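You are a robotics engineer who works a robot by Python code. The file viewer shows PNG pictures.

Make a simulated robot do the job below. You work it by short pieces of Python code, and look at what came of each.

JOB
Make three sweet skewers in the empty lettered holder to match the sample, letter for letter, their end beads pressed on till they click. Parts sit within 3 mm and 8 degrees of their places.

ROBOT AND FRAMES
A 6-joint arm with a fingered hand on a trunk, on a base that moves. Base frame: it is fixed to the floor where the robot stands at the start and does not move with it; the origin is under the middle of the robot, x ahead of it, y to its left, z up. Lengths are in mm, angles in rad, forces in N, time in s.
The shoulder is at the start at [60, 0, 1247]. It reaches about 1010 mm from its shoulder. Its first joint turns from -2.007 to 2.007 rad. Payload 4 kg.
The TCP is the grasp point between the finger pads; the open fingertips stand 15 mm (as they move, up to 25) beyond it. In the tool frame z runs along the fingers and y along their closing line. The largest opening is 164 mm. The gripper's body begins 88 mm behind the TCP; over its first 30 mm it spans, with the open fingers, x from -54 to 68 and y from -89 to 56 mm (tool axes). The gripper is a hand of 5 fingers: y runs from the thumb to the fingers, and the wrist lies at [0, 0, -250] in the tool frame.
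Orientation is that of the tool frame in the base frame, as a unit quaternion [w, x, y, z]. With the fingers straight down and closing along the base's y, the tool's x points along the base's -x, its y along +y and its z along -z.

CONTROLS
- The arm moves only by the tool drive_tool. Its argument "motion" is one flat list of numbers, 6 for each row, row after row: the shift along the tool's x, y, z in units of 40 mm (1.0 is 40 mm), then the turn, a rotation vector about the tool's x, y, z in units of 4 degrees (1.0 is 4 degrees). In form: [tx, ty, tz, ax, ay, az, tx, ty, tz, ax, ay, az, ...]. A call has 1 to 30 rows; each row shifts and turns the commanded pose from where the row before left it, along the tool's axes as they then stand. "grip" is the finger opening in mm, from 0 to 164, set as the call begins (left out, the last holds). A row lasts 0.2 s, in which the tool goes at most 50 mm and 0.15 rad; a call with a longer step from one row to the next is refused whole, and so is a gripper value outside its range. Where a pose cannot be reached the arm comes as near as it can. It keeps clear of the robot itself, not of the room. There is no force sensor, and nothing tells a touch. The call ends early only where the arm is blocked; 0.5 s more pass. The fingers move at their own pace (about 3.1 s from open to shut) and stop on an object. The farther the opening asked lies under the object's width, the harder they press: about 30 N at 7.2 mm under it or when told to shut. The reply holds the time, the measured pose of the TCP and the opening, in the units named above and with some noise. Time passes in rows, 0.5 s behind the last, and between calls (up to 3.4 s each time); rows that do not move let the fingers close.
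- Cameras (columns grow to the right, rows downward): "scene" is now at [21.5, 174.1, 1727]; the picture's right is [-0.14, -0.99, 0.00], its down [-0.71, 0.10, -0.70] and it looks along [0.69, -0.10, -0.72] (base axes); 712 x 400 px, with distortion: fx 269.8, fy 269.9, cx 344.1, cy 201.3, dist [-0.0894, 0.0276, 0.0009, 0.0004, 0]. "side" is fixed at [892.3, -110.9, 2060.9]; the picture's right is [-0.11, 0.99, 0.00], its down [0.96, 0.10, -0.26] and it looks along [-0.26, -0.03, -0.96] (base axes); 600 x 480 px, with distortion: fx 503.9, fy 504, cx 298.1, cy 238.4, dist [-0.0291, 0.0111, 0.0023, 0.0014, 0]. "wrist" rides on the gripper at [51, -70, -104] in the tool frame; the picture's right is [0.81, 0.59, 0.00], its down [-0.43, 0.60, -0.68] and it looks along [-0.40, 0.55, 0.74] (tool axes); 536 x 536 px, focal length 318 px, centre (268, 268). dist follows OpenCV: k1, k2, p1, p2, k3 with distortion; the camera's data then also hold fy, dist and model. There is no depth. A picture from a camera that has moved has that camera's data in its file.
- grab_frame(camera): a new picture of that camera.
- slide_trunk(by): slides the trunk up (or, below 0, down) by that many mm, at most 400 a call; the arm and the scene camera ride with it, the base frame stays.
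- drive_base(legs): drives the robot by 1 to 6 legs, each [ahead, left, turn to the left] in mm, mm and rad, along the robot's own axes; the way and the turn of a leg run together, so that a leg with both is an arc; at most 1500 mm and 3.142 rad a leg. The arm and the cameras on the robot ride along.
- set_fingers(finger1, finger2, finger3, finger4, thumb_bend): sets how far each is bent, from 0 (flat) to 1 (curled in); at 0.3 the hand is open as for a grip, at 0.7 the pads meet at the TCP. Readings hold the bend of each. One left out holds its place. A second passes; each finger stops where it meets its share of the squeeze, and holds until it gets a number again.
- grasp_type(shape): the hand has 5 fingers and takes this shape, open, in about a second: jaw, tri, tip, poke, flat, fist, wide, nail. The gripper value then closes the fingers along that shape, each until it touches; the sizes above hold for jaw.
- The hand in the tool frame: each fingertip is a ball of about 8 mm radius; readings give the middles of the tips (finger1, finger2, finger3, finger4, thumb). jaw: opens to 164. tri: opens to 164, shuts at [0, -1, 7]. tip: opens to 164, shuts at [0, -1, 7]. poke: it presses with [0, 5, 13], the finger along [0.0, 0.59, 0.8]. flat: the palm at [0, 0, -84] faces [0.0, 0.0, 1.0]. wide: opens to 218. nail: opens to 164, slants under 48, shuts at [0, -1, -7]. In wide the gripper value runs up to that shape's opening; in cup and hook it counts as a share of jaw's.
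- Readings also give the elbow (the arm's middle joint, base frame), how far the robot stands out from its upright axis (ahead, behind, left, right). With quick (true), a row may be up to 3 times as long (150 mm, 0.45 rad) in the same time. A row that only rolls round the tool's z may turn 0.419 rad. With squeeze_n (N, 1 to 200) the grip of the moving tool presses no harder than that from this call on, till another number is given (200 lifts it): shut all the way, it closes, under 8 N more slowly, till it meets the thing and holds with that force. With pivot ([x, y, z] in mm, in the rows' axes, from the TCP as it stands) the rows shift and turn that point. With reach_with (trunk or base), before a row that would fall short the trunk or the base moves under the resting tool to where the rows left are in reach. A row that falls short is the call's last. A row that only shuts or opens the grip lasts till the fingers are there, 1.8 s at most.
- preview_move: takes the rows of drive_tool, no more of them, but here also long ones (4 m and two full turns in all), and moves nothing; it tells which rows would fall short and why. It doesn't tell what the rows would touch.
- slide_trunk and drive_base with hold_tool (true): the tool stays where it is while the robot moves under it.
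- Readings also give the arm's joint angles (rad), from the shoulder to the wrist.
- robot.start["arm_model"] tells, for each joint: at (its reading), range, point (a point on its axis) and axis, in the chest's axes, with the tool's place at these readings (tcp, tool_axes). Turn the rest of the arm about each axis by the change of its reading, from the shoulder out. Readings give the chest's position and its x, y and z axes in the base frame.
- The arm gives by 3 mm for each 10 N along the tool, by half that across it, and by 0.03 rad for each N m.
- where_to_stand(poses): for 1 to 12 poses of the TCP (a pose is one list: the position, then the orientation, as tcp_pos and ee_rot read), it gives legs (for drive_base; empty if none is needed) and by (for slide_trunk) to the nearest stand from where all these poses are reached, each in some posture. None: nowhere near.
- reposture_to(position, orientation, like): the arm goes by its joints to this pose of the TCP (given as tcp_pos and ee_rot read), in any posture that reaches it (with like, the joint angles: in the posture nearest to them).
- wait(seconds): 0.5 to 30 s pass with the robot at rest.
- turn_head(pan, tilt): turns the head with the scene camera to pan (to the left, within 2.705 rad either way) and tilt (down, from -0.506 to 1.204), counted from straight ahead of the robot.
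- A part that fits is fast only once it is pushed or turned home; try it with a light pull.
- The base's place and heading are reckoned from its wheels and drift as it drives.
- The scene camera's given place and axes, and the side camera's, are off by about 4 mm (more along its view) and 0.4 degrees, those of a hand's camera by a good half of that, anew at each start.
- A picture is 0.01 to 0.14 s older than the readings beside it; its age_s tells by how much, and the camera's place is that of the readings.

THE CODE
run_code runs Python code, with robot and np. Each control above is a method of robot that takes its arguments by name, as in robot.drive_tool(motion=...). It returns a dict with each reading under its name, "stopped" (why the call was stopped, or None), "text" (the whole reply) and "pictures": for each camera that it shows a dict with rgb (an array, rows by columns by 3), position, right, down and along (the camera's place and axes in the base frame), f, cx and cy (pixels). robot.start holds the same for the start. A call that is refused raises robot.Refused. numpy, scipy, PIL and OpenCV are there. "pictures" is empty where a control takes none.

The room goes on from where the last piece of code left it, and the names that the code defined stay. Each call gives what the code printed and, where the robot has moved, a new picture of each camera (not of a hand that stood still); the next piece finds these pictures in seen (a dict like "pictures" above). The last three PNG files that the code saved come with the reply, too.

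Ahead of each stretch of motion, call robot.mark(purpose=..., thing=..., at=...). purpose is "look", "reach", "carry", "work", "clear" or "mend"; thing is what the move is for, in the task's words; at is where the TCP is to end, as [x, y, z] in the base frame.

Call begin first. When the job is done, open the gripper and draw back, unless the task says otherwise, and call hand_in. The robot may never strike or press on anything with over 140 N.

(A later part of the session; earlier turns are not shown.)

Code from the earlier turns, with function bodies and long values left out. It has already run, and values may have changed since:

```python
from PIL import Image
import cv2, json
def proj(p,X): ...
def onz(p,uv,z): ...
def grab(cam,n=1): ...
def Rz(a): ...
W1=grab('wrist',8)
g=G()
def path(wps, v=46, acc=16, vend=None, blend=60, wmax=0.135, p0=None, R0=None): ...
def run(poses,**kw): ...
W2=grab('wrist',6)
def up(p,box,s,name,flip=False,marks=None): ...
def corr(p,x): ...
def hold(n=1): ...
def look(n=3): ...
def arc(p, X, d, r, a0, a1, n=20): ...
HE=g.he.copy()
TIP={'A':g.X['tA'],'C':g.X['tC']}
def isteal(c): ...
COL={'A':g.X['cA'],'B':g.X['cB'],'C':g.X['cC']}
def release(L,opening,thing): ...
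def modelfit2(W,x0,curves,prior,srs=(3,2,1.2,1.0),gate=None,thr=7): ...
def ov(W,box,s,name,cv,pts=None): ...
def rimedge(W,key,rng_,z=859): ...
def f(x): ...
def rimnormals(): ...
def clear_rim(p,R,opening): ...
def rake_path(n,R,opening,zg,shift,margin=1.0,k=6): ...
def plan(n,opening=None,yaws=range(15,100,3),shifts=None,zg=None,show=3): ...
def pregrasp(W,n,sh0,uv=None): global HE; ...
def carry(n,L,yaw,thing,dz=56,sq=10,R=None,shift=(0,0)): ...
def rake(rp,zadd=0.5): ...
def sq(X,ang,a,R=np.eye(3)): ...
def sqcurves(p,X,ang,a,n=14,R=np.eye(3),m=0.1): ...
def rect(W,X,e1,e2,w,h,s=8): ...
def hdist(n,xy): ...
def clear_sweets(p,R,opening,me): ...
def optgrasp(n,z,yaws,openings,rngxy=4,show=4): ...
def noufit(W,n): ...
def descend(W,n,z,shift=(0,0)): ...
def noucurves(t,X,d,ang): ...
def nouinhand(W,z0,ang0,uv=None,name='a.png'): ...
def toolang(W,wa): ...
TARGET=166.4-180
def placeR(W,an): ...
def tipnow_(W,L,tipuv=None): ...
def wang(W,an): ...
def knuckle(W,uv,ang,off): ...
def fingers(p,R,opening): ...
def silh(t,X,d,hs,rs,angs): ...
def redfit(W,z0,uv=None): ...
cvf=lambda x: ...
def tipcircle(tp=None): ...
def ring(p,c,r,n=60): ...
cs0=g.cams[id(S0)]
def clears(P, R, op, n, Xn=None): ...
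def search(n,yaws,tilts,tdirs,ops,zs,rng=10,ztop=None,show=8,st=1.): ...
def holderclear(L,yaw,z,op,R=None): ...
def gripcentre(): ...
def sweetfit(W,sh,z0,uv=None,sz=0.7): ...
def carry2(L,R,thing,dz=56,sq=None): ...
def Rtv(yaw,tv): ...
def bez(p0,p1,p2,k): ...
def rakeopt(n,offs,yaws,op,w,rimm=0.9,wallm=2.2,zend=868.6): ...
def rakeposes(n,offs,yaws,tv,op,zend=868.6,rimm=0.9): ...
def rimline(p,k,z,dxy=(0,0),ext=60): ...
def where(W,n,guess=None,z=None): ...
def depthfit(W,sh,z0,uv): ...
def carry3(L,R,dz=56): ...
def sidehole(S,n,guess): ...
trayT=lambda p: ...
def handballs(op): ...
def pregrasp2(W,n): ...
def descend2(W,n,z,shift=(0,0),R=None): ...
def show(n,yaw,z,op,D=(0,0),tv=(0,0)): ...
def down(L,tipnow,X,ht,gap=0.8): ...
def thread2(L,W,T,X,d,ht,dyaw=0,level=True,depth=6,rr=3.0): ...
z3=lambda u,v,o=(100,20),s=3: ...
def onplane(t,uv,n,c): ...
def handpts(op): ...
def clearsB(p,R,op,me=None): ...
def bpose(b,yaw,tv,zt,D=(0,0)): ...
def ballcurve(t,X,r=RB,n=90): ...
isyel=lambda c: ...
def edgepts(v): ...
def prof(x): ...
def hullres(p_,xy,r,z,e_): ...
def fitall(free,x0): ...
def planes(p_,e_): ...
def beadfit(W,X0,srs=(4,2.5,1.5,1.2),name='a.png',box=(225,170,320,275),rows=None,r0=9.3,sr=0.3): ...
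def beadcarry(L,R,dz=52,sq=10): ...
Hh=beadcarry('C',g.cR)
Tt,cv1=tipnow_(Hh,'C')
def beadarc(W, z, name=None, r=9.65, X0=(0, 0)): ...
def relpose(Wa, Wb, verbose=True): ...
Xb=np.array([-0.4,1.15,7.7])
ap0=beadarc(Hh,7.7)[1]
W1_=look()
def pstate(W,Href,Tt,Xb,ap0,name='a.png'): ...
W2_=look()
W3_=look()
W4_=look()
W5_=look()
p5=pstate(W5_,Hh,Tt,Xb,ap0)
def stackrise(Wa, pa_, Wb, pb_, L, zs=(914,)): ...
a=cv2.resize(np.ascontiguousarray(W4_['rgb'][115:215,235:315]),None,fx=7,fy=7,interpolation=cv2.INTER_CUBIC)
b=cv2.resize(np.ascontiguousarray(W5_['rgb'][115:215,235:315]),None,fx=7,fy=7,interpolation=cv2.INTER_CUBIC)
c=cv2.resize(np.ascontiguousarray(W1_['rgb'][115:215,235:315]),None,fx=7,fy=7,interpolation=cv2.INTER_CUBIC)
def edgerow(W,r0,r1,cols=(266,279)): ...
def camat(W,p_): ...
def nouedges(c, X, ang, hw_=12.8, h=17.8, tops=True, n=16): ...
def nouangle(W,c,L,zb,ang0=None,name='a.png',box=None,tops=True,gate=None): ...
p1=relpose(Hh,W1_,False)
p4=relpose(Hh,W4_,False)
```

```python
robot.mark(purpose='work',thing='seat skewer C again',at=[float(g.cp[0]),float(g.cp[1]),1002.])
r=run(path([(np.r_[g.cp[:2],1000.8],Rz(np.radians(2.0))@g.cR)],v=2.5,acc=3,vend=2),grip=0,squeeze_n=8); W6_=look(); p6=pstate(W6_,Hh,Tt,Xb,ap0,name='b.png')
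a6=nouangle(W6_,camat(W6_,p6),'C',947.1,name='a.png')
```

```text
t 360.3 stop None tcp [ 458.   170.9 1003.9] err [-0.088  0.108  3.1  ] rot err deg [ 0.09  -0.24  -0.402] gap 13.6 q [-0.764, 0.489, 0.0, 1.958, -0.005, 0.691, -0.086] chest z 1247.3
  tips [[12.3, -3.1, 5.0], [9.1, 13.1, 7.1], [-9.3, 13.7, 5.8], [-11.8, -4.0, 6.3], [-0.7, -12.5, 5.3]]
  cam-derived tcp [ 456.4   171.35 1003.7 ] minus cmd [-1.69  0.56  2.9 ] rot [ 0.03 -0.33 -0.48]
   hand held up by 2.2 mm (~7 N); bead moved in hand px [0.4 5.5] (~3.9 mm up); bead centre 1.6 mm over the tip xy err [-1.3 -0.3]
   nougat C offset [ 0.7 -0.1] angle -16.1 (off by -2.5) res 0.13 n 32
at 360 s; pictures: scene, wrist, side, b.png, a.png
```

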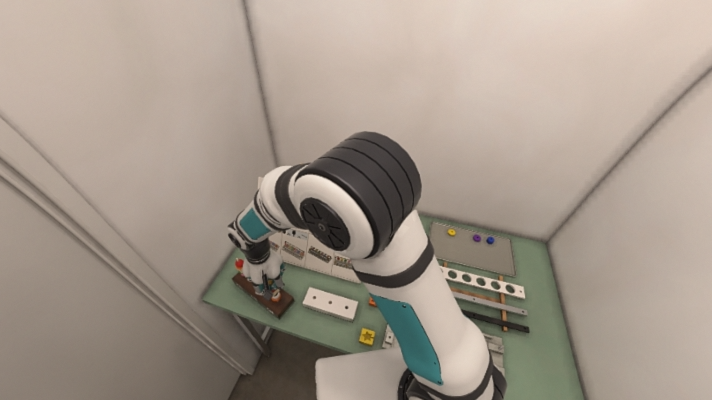

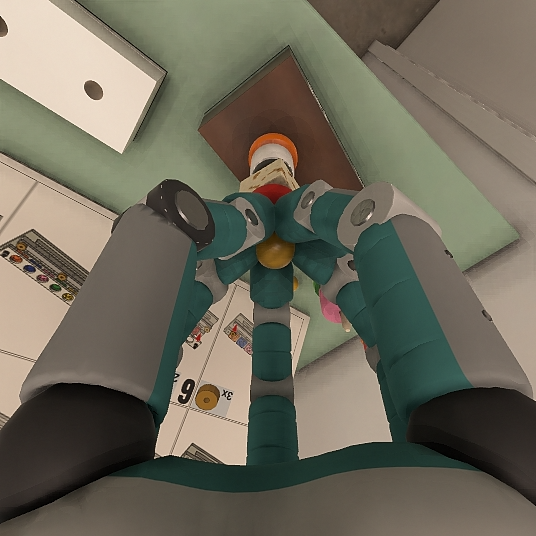

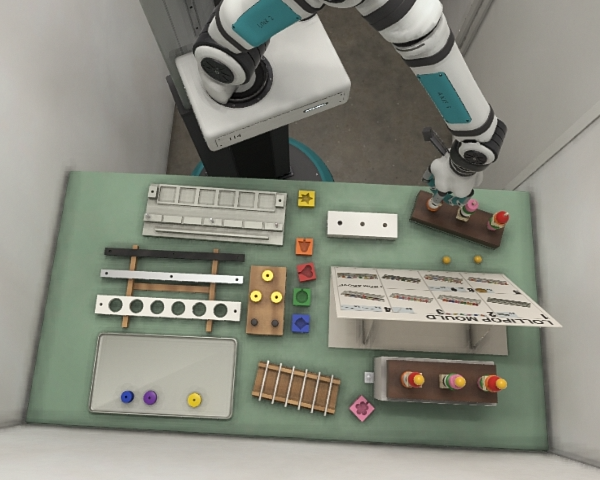

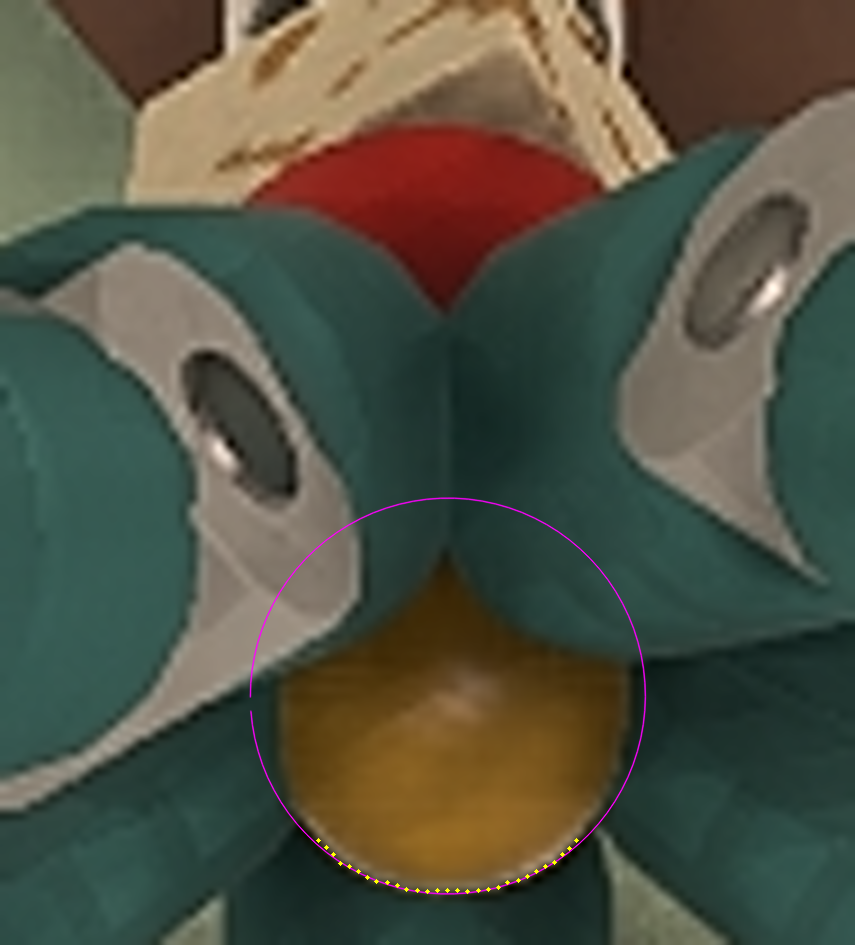

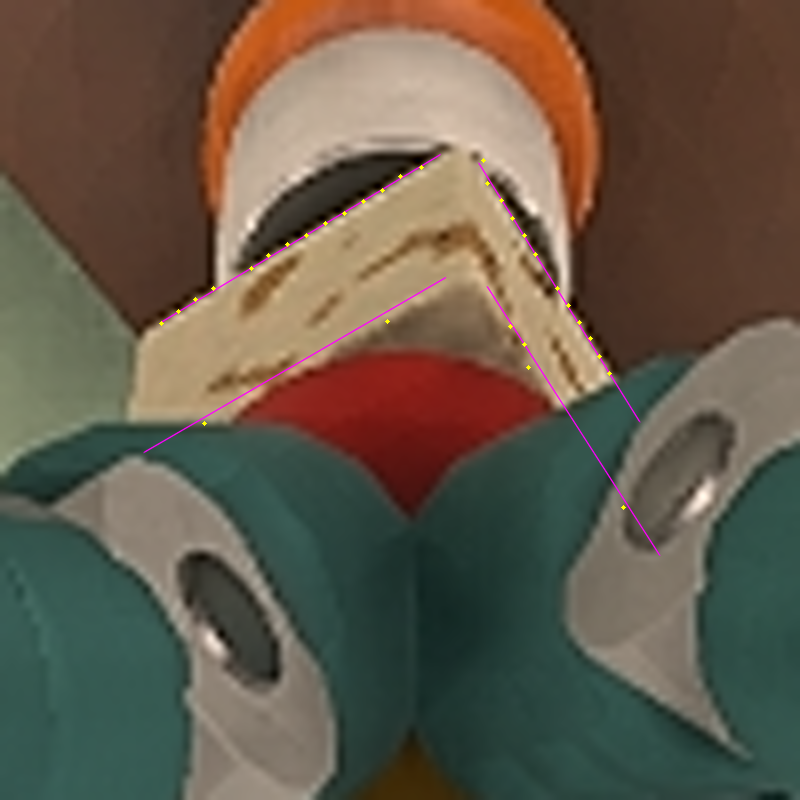

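```python
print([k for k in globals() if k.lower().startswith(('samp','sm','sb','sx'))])
SBs=[onz(cs0,uv,997) for uv in [(419,381),(459,382),(499,384)]]; print(SBs)
allv=[k for k in globals() if not k.startswith('_') and isinstance(globals()[k],dict) and 'rgb' in globals()[k] and 'position' in globals()[k]]
cand=[]; seen_ids=set()
for k in allv:
    W_=globals()[k]
    if id(W_['rgb']) in seen_ids: continue
    seen_ids.add(id(W_['rgb'])); hgt,wid=W_['rgb'].shape[:2]
    for i,Xs in enumerate(SBs):
        v=Xs-W_['position']
        if v@W_['along']<50: continue
        uv=proj(W_,Xs)
        if 8<uv[0]<wid-8 and 8<uv[1]<hgt-8:
            j,i_=uv.round().astype(int)
            if isyel(W_['rgb'][i_-3:i_+4,j-3:j+4].astype(float)).mean()>0.2: cand.append((round(float((v@W_['along'])/W_['f']),2),k,i,round(np.degrees(np.arccos(-v[2]/np.linalg.norm(v)))),uv.round(0).tolist()))
cand.sort(); print(cand)
```

```text
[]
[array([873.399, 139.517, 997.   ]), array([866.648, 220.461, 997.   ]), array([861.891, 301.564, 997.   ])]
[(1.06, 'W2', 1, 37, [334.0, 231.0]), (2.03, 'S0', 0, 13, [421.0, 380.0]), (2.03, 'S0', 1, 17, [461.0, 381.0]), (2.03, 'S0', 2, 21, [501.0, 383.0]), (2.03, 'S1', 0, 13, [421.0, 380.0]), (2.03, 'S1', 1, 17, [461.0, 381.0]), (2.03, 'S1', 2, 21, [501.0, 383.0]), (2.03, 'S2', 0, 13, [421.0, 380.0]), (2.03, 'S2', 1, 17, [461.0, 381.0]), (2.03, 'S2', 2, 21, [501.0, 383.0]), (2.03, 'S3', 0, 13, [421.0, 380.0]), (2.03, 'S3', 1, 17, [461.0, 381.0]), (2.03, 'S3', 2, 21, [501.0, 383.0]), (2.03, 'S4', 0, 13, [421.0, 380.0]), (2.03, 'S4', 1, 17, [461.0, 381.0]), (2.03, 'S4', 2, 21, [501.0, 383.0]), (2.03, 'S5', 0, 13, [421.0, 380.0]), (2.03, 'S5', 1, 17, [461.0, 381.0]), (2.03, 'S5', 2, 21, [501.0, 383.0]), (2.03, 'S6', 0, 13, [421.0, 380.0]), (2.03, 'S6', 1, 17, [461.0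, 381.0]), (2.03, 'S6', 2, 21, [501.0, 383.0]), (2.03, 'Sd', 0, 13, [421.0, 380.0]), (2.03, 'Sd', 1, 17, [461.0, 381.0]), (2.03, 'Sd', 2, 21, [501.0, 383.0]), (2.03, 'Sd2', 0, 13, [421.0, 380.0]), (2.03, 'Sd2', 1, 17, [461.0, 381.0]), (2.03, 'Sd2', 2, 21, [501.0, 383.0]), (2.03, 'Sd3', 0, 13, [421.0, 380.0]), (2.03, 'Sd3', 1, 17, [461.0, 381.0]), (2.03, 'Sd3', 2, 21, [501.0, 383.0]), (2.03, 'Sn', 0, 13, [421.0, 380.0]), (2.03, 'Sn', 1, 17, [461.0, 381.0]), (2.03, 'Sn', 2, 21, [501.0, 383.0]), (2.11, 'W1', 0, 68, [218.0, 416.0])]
at 360 s; pictures: none, as the robot has not moved
```

```python
Image.fromarray(np.hstack([W1['rgb'],W2['rgb']])).save('a.png'); print(W1['position'],W2['position'])
up(W2,(220,130,460,330),5,'b.png'); up(W1,(170,360,400,470),6,'c.png')
print([k for k in g.X.keys()])
```

```text
[ 679.789 -526.126 1278.   ] [ 720.024   70.512 1273.058]
['hA', 'hB', 'hC', 'c1', 'c2', 'c3', 't1', 't2', 't3', 'pink1', 'nou1', 'nou3', 'orange1', 'orange2', 'red1', 'sA', 'sB', 'sC', 'b1', 'b2', 'b3', 'cA', 'cB', 'blue', 'yellow', 'green2', 'cC', 'tC', 'tA', 'white1', 'black1', 'white2', 'purple', 'pink2', 'green1', 'red2', 'black2', 'nou2']
at 360 s; pictures: a.png, b.png, c.png
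```

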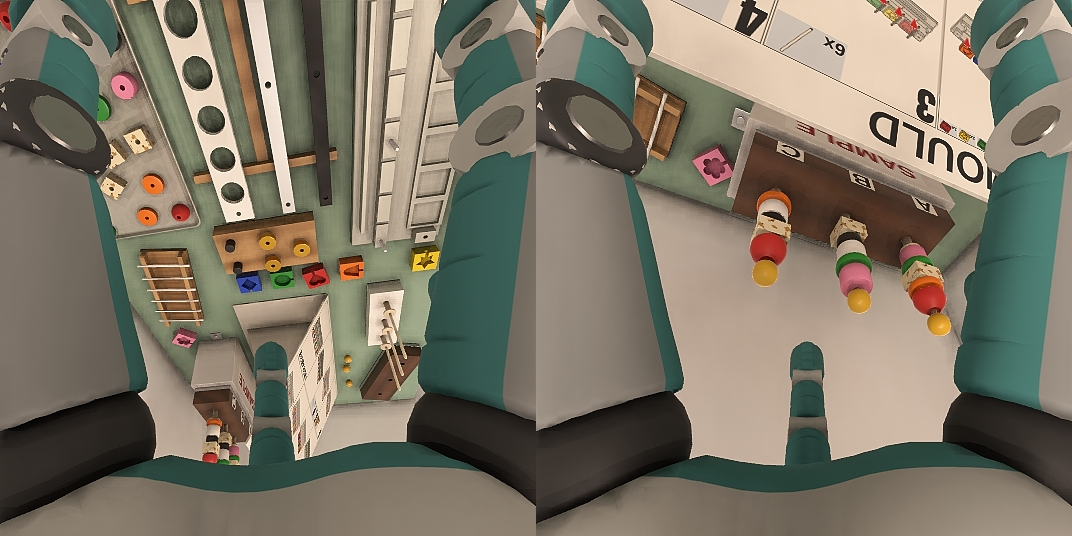

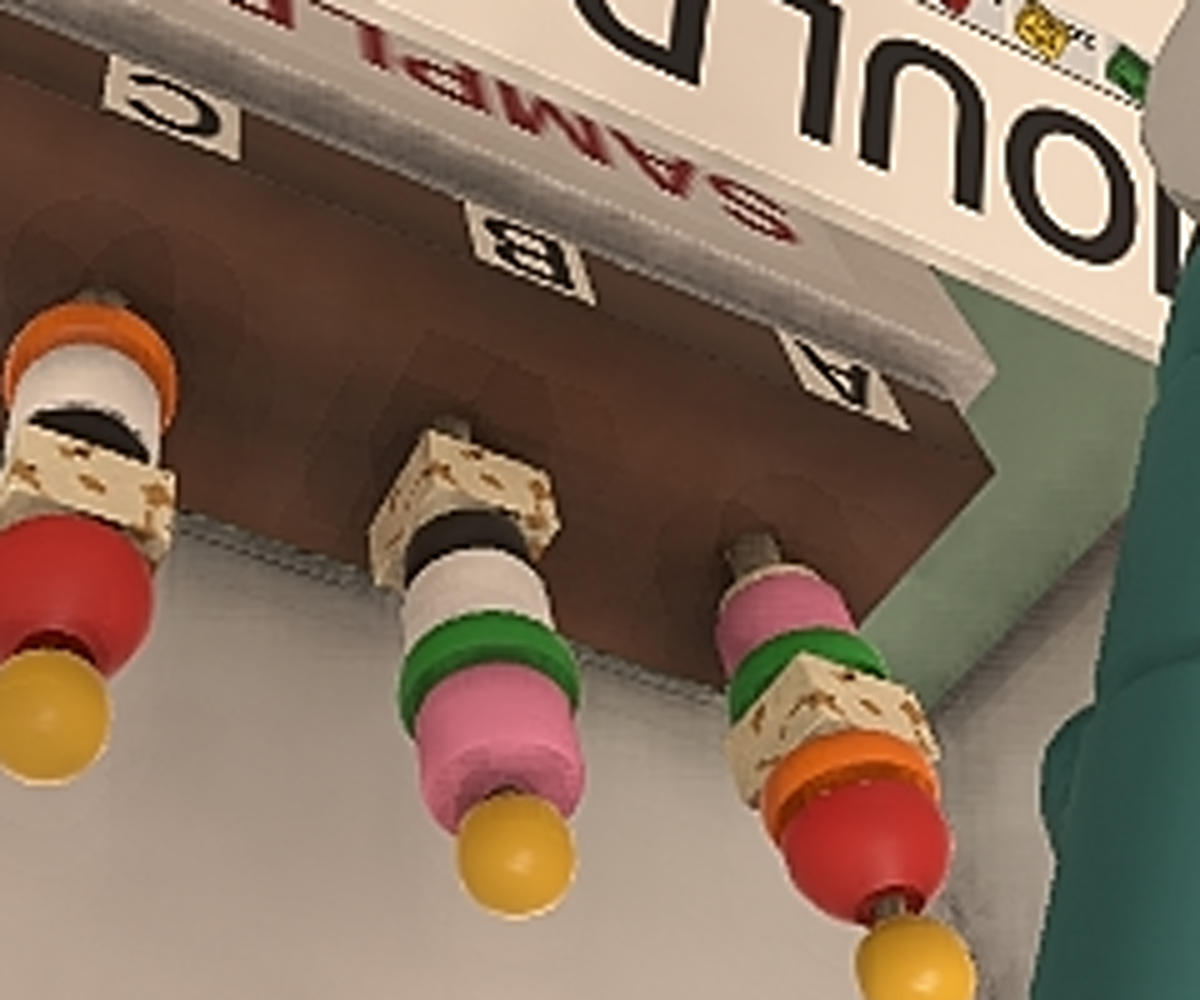

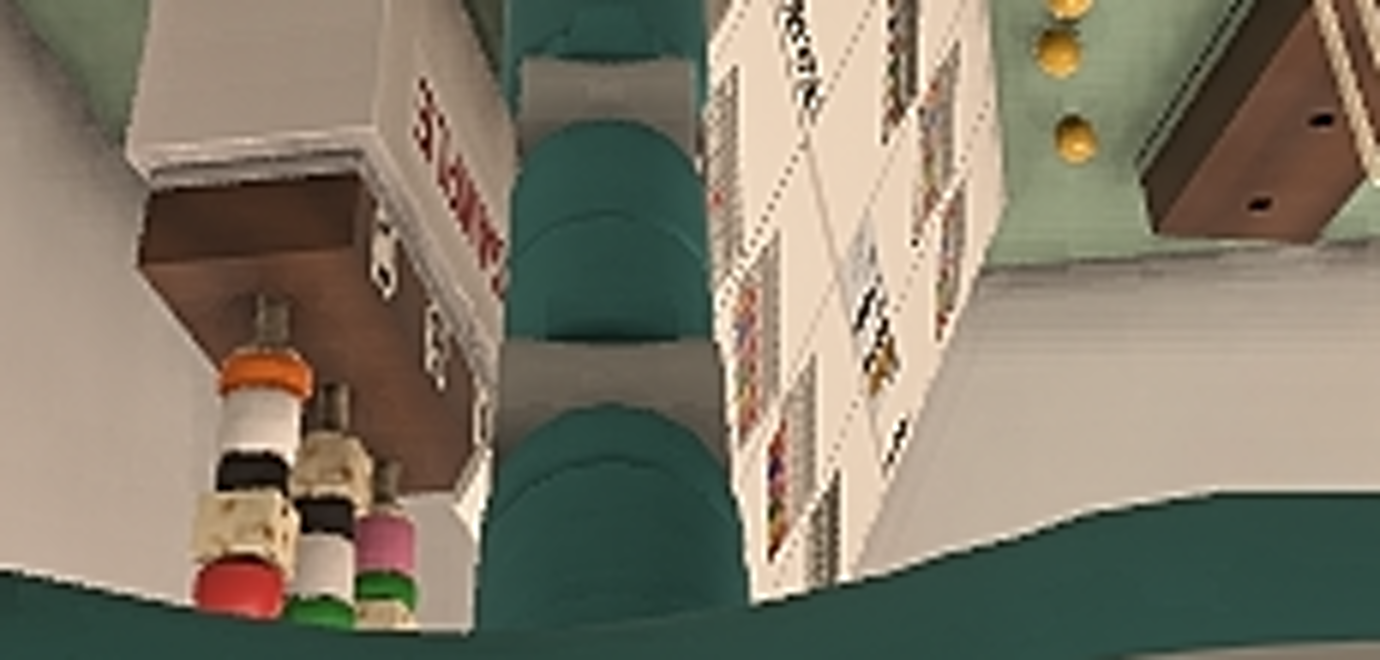

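```python
print([ (k,v) for k,v in g.X.items()])
up(W2,(180,230,460,460),4,'a.png')
W=look(); up(W,(150,100,400,400),3,'b.png')
print(W2['position'],W2['along'],W2['right'])
```

```text
[('hA', array([493.403, 318.059, 883.777])), ('hB', array([475.633, 245.021, 883.987])), ('hC', array([458.088, 172.144, 883.769])), ('c1', array([512.652,  66.243, 902.727])), ('c2', array([515.851,  11.215, 902.607])), ('c3', array([519.429, -43.857, 902.577])), ('t1', array([512.797,  65.818, 996.205])), ('t2', array([516.265,  10.83 , 995.783])), ('t3', array([519.539, -43.614, 996.038])), ('pink1', array([ 858.446, -451.989,  872.947])), ('nou1', array([ 863.779, -401.29 ,  870.7  ])), ('nou3', array([ 929.64 , -332.613,  870.842])), ('orange1', array([ 874.184, -326.377,  863.269])), ('orange2', array([ 901.153, -284.847,  862.9  ])), ('red1', array([ 857.067, -292.03 ,  873.   ])), ('sA', array([ 863.489,  263.05 , 1107.653])), ('sB', array([ 867.876,  187.886, 1108.047])), ('sC', array([ 872.078,  112.942, 1108.348])), ('b1', array([569.162, 300.16 , 857.972])), ('b2', array([578.867, 223.865, 858.453])), ('b3', array([577.424, 178.032, 857.765])), ('cA', array([493.645, 318.243, 904.938])), ('cB', array([476.261, 245.638, 904.602])), ('blue', array([ 978.782, -487.688,  872.659])), ('yellow', array([ 968.183, -334.896,  862.772])), ('green2', array([ 956.159, -281.185,  862.9  ])), ('cC', array([459.056, 172.777, 904.255])), ('tC', array([458.477, 172.512, 997.961])), ('tA', array([493.874, 318.105, 997.209])), ('white1', array([ 866.196, -552.679,  872.863])), ('black1', array([ 858.183, -496.392,  865.295])), ('white2', array([ 908.468, -482.403,  873.093])), ('purple', array([ 974.868, -436.981,  862.934])), ('pink2', array([ 971.791, -385.571,  873.1  ])), ('green1', array([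 903.202, -431.624,  862.9  ])), ('red2', array([ 947.008, -526.033,  873.743])), ('black2', array([ 990.123, -517.235,  864.667])), ('nou2', array([ 910.329, -379.145,  870.7  ]))]
  cam-derived tcp [ 456.39  171.36 1003.7 ] minus cmd [-1.7   0.56  2.9 ] rot [ 0.03 -0.32 -0.48]
[ 720.024   70.512 1273.058] [ 0.604  0.296 -0.74 ] [-0.438  0.899  0.001]
at 360 s; pictures: a.png, b.png
```

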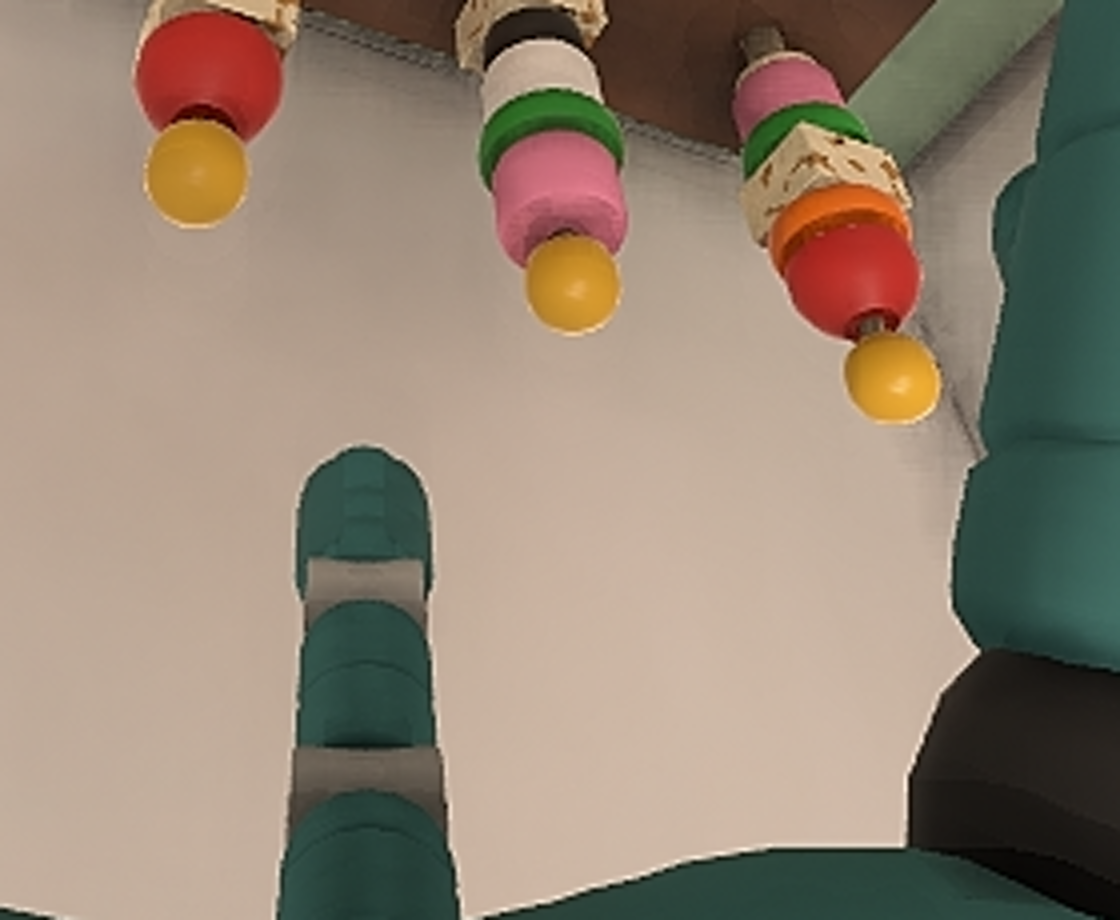

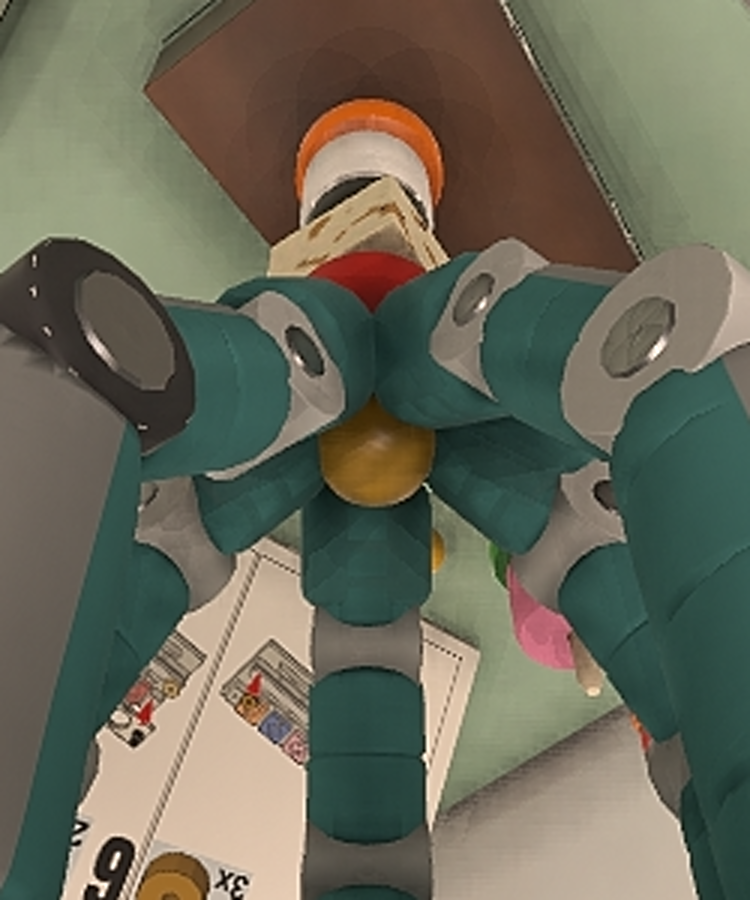

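```python
def ballfit(W,c,X0,r0,gate,srs=(4,2.5,1.5,1.2),fixr=None,dirn=None):
    # sphere on a vertical axis: free in z and sideways (not along the view), radius free
    v=X0-c['position']; s_=np.cross(v,[0,0,1.]); s_/=np.linalg.norm(s_)
    P=lambda x:X0+s_*x[0]+[0,0,x[1]]
    cv=lambda x:[ballcurve(c,P(x),x[2],120)]
    x,res,pts=modelfit2(W,[0,0,r0],cv,lambda x:np.r_[(x[2]-r0)/(fixr or 1.0)],srs=srs,gate=gate,thr=6)
    return P(x),x[2],res,pts,cv(x)
isred=lambda c:(c[...,0]>2.0*c[...,1])&(c[...,0]>2.0*c[...,2])
c2=corr(W2,HE); CV=[];PT=[]
def onaxis(c,uv,xy):
    X=onz(c,np.array(uv,float),1000.); d=X-c['position']; t=((np.array(xy)-c['position'][:2])@d[:2])/(d[:2]@d[:2]); return c['position']+t*d
SM={}
for L,ub,ur in [('C',(228.8,273),(232,249.5)),('B',(323,300.5),None),('A',(403,324),(393,298.5))]:
    xy=g.X['s'+L][:2]
    Xb_,rb_,res,pts,cv=ballfit(W2,c2,onaxis(c2,ub,xy),9.1,lambda a,b,e:isyel(a)^isyel(b)); CV+=cv;PT+=list(pts); print(L,'bead',Xb_.round(2),round(rb_,2),round(res,2),len(pts))
    if ur:
        Xr_,rr_,res,pts,cv=ballfit(W2,c2,onaxis(c2,ur,xy),13.5,lambda a,b,e:(isred(a)^isred(b))&~isyel(a)&~isyel(b)); CV+=cv;PT+=list(pts); print(L,'red',Xr_.round(2),round(rr_,2),round(res,2),len(pts),'dz',(Xb_-Xr_).round(2))
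ov(W2,(200,220,430,345),6,'a.png',CV,PT)
```

```text
C bead [ 872.11  112.85 1107.99] 8.69 0.17 89
C red [ 872.11  112.84 1081.37] 13.8 0.15 64 dz [-0.    0.01 26.63]
B bead [ 867.97  187.78 1107.22] 9.02 0.23 120
A bead [ 863.53  263.02 1106.87] 9.13 0.18 102
A red [ 863.75  262.86 1079.07] 13.74 0.12 53 dz [-0.22  0.16 27.8 ]
at 360 s; pictures: a.png
```

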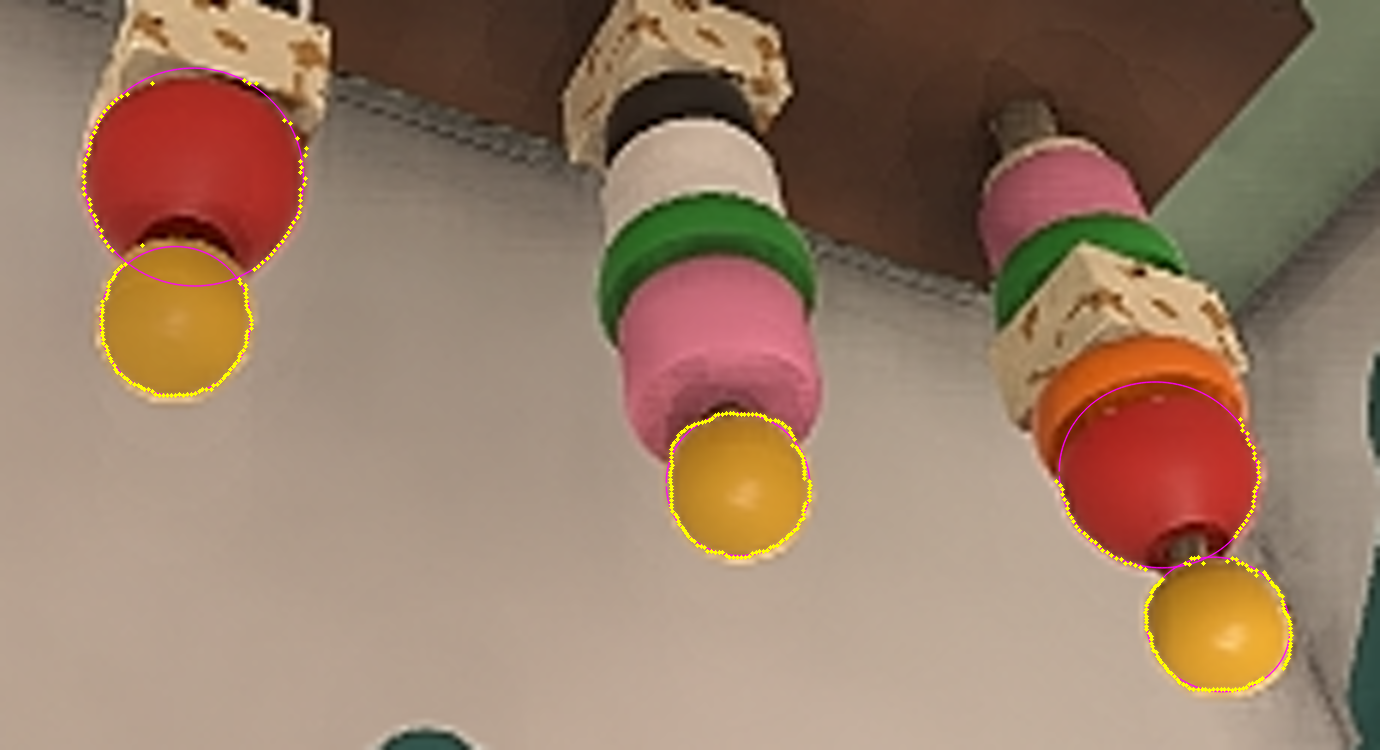

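```python
WC=release('C',30,'end bead on C')
up(WC,(170,80,380,330),4,'a.png')
```

```text
t 362.8 stop None tcp [ 458.2  172.1 1035.1] err [0.112 1.308 1.1  ] rot err deg [-0.012 -0.114 -0.402] gap 29.7 q [-0.763, 0.428, 0.0, 1.953, -0.003, 0.759, -0.089] chest z 1247.3
  tips [[21.8, -6.3, 6.4], [14.1, 18.9, 7.1], [-13.6, 18.7, 7.3], [-21.7, -7.3, 6.0], [-0.2, -22.7, 7.0]]
  cam-derived tcp [ 456.18  170.27 1034.66] minus cmd [-1.9  -0.52  0.66] rot [-0.2  -0.23 -0.45]
at 363 s; pictures: scene, wrist, side, a.png
```

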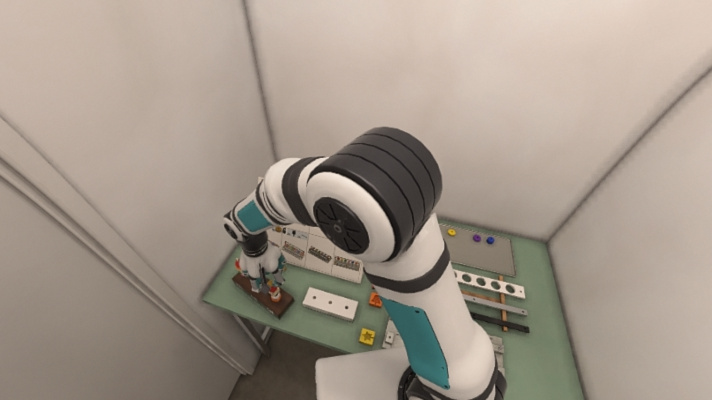

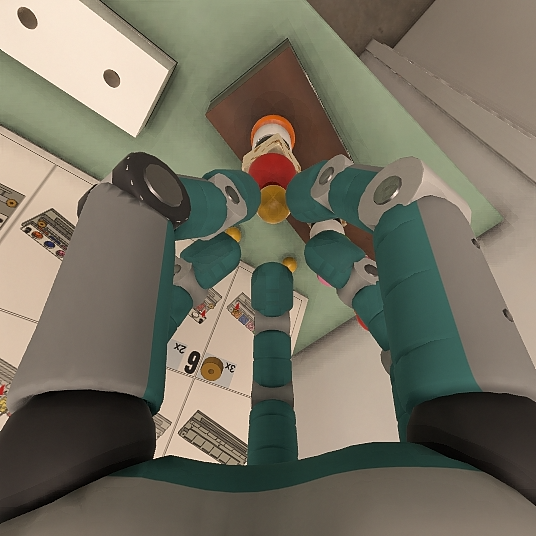

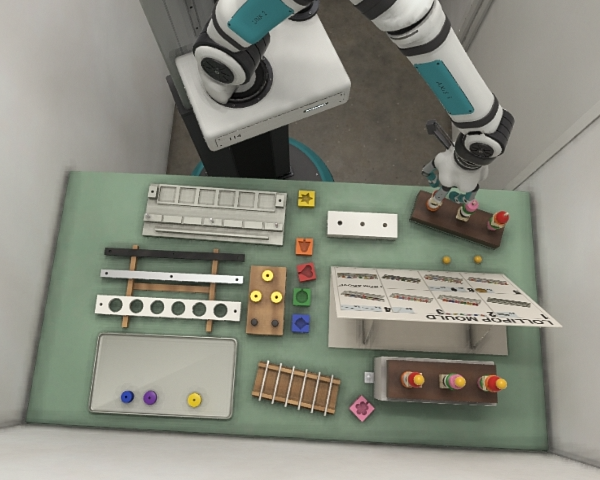

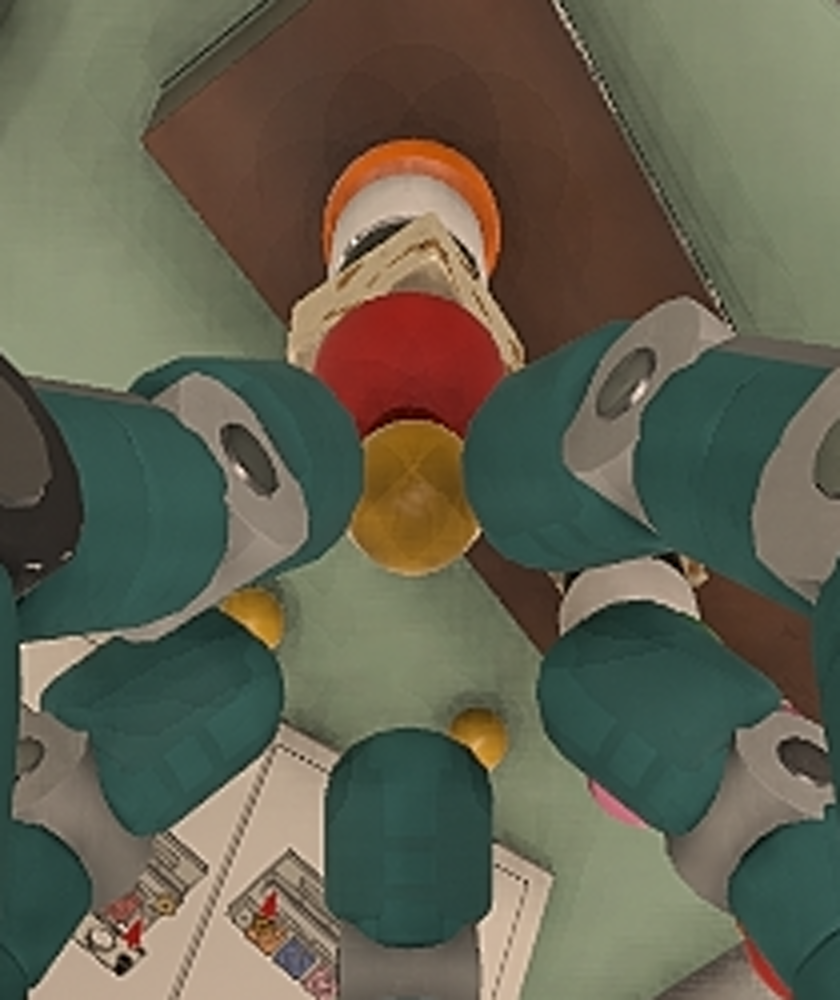

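```python
c=corr(WC,HE); CV=[];PT=[]
xy=TIP['C'][:2]
Xb_,rb_,res,pts,cv=ballfit(WC,c,onaxis(c,(273.5,204),xy),9.2,lambda a,b,e:(isyel(a)^isyel(b))&~isteal(a)&~isteal(b),fixr=0.5); CV+=cv;PT+=list(pts); print('bead',Xb_.round(2),round(rb_,2),round(res,2),len(pts))
Xr_,rr_,res,pts,cv=ballfit(WC,c,onaxis(c,(273,177),xy),13.77,lambda a,b,e:(isred(a)^isred(b))&~isyel(a)&~isyel(b)&~isteal(a)&~isteal(b),fixr=0.05); CV+=cv;PT+=list(pts); print('red',Xr_.round(2),round(rr_,2),round(res,2),len(pts),'dz',(Xb_-Xr_).round(2))
ov(WC,(225,125,325,235),9,'b.png',CV,PT)
nouangle(WC,c,'C',947.1)
S=grab('side',4); up(S,(400,170,530,280),8,'c.png')
```

```text
bead [457.75 172.46 997.79] 8.86 0.18 55
red [458.36 171.8  967.62] 13.76 0.23 23 dz [-0.61  0.65 30.18]
   nougat C offset [-0.3 -0.8] angle -14.2 (off by -0.6) res 0.14 n 36
at 363 s; pictures: b.png, a.png, c.png
```

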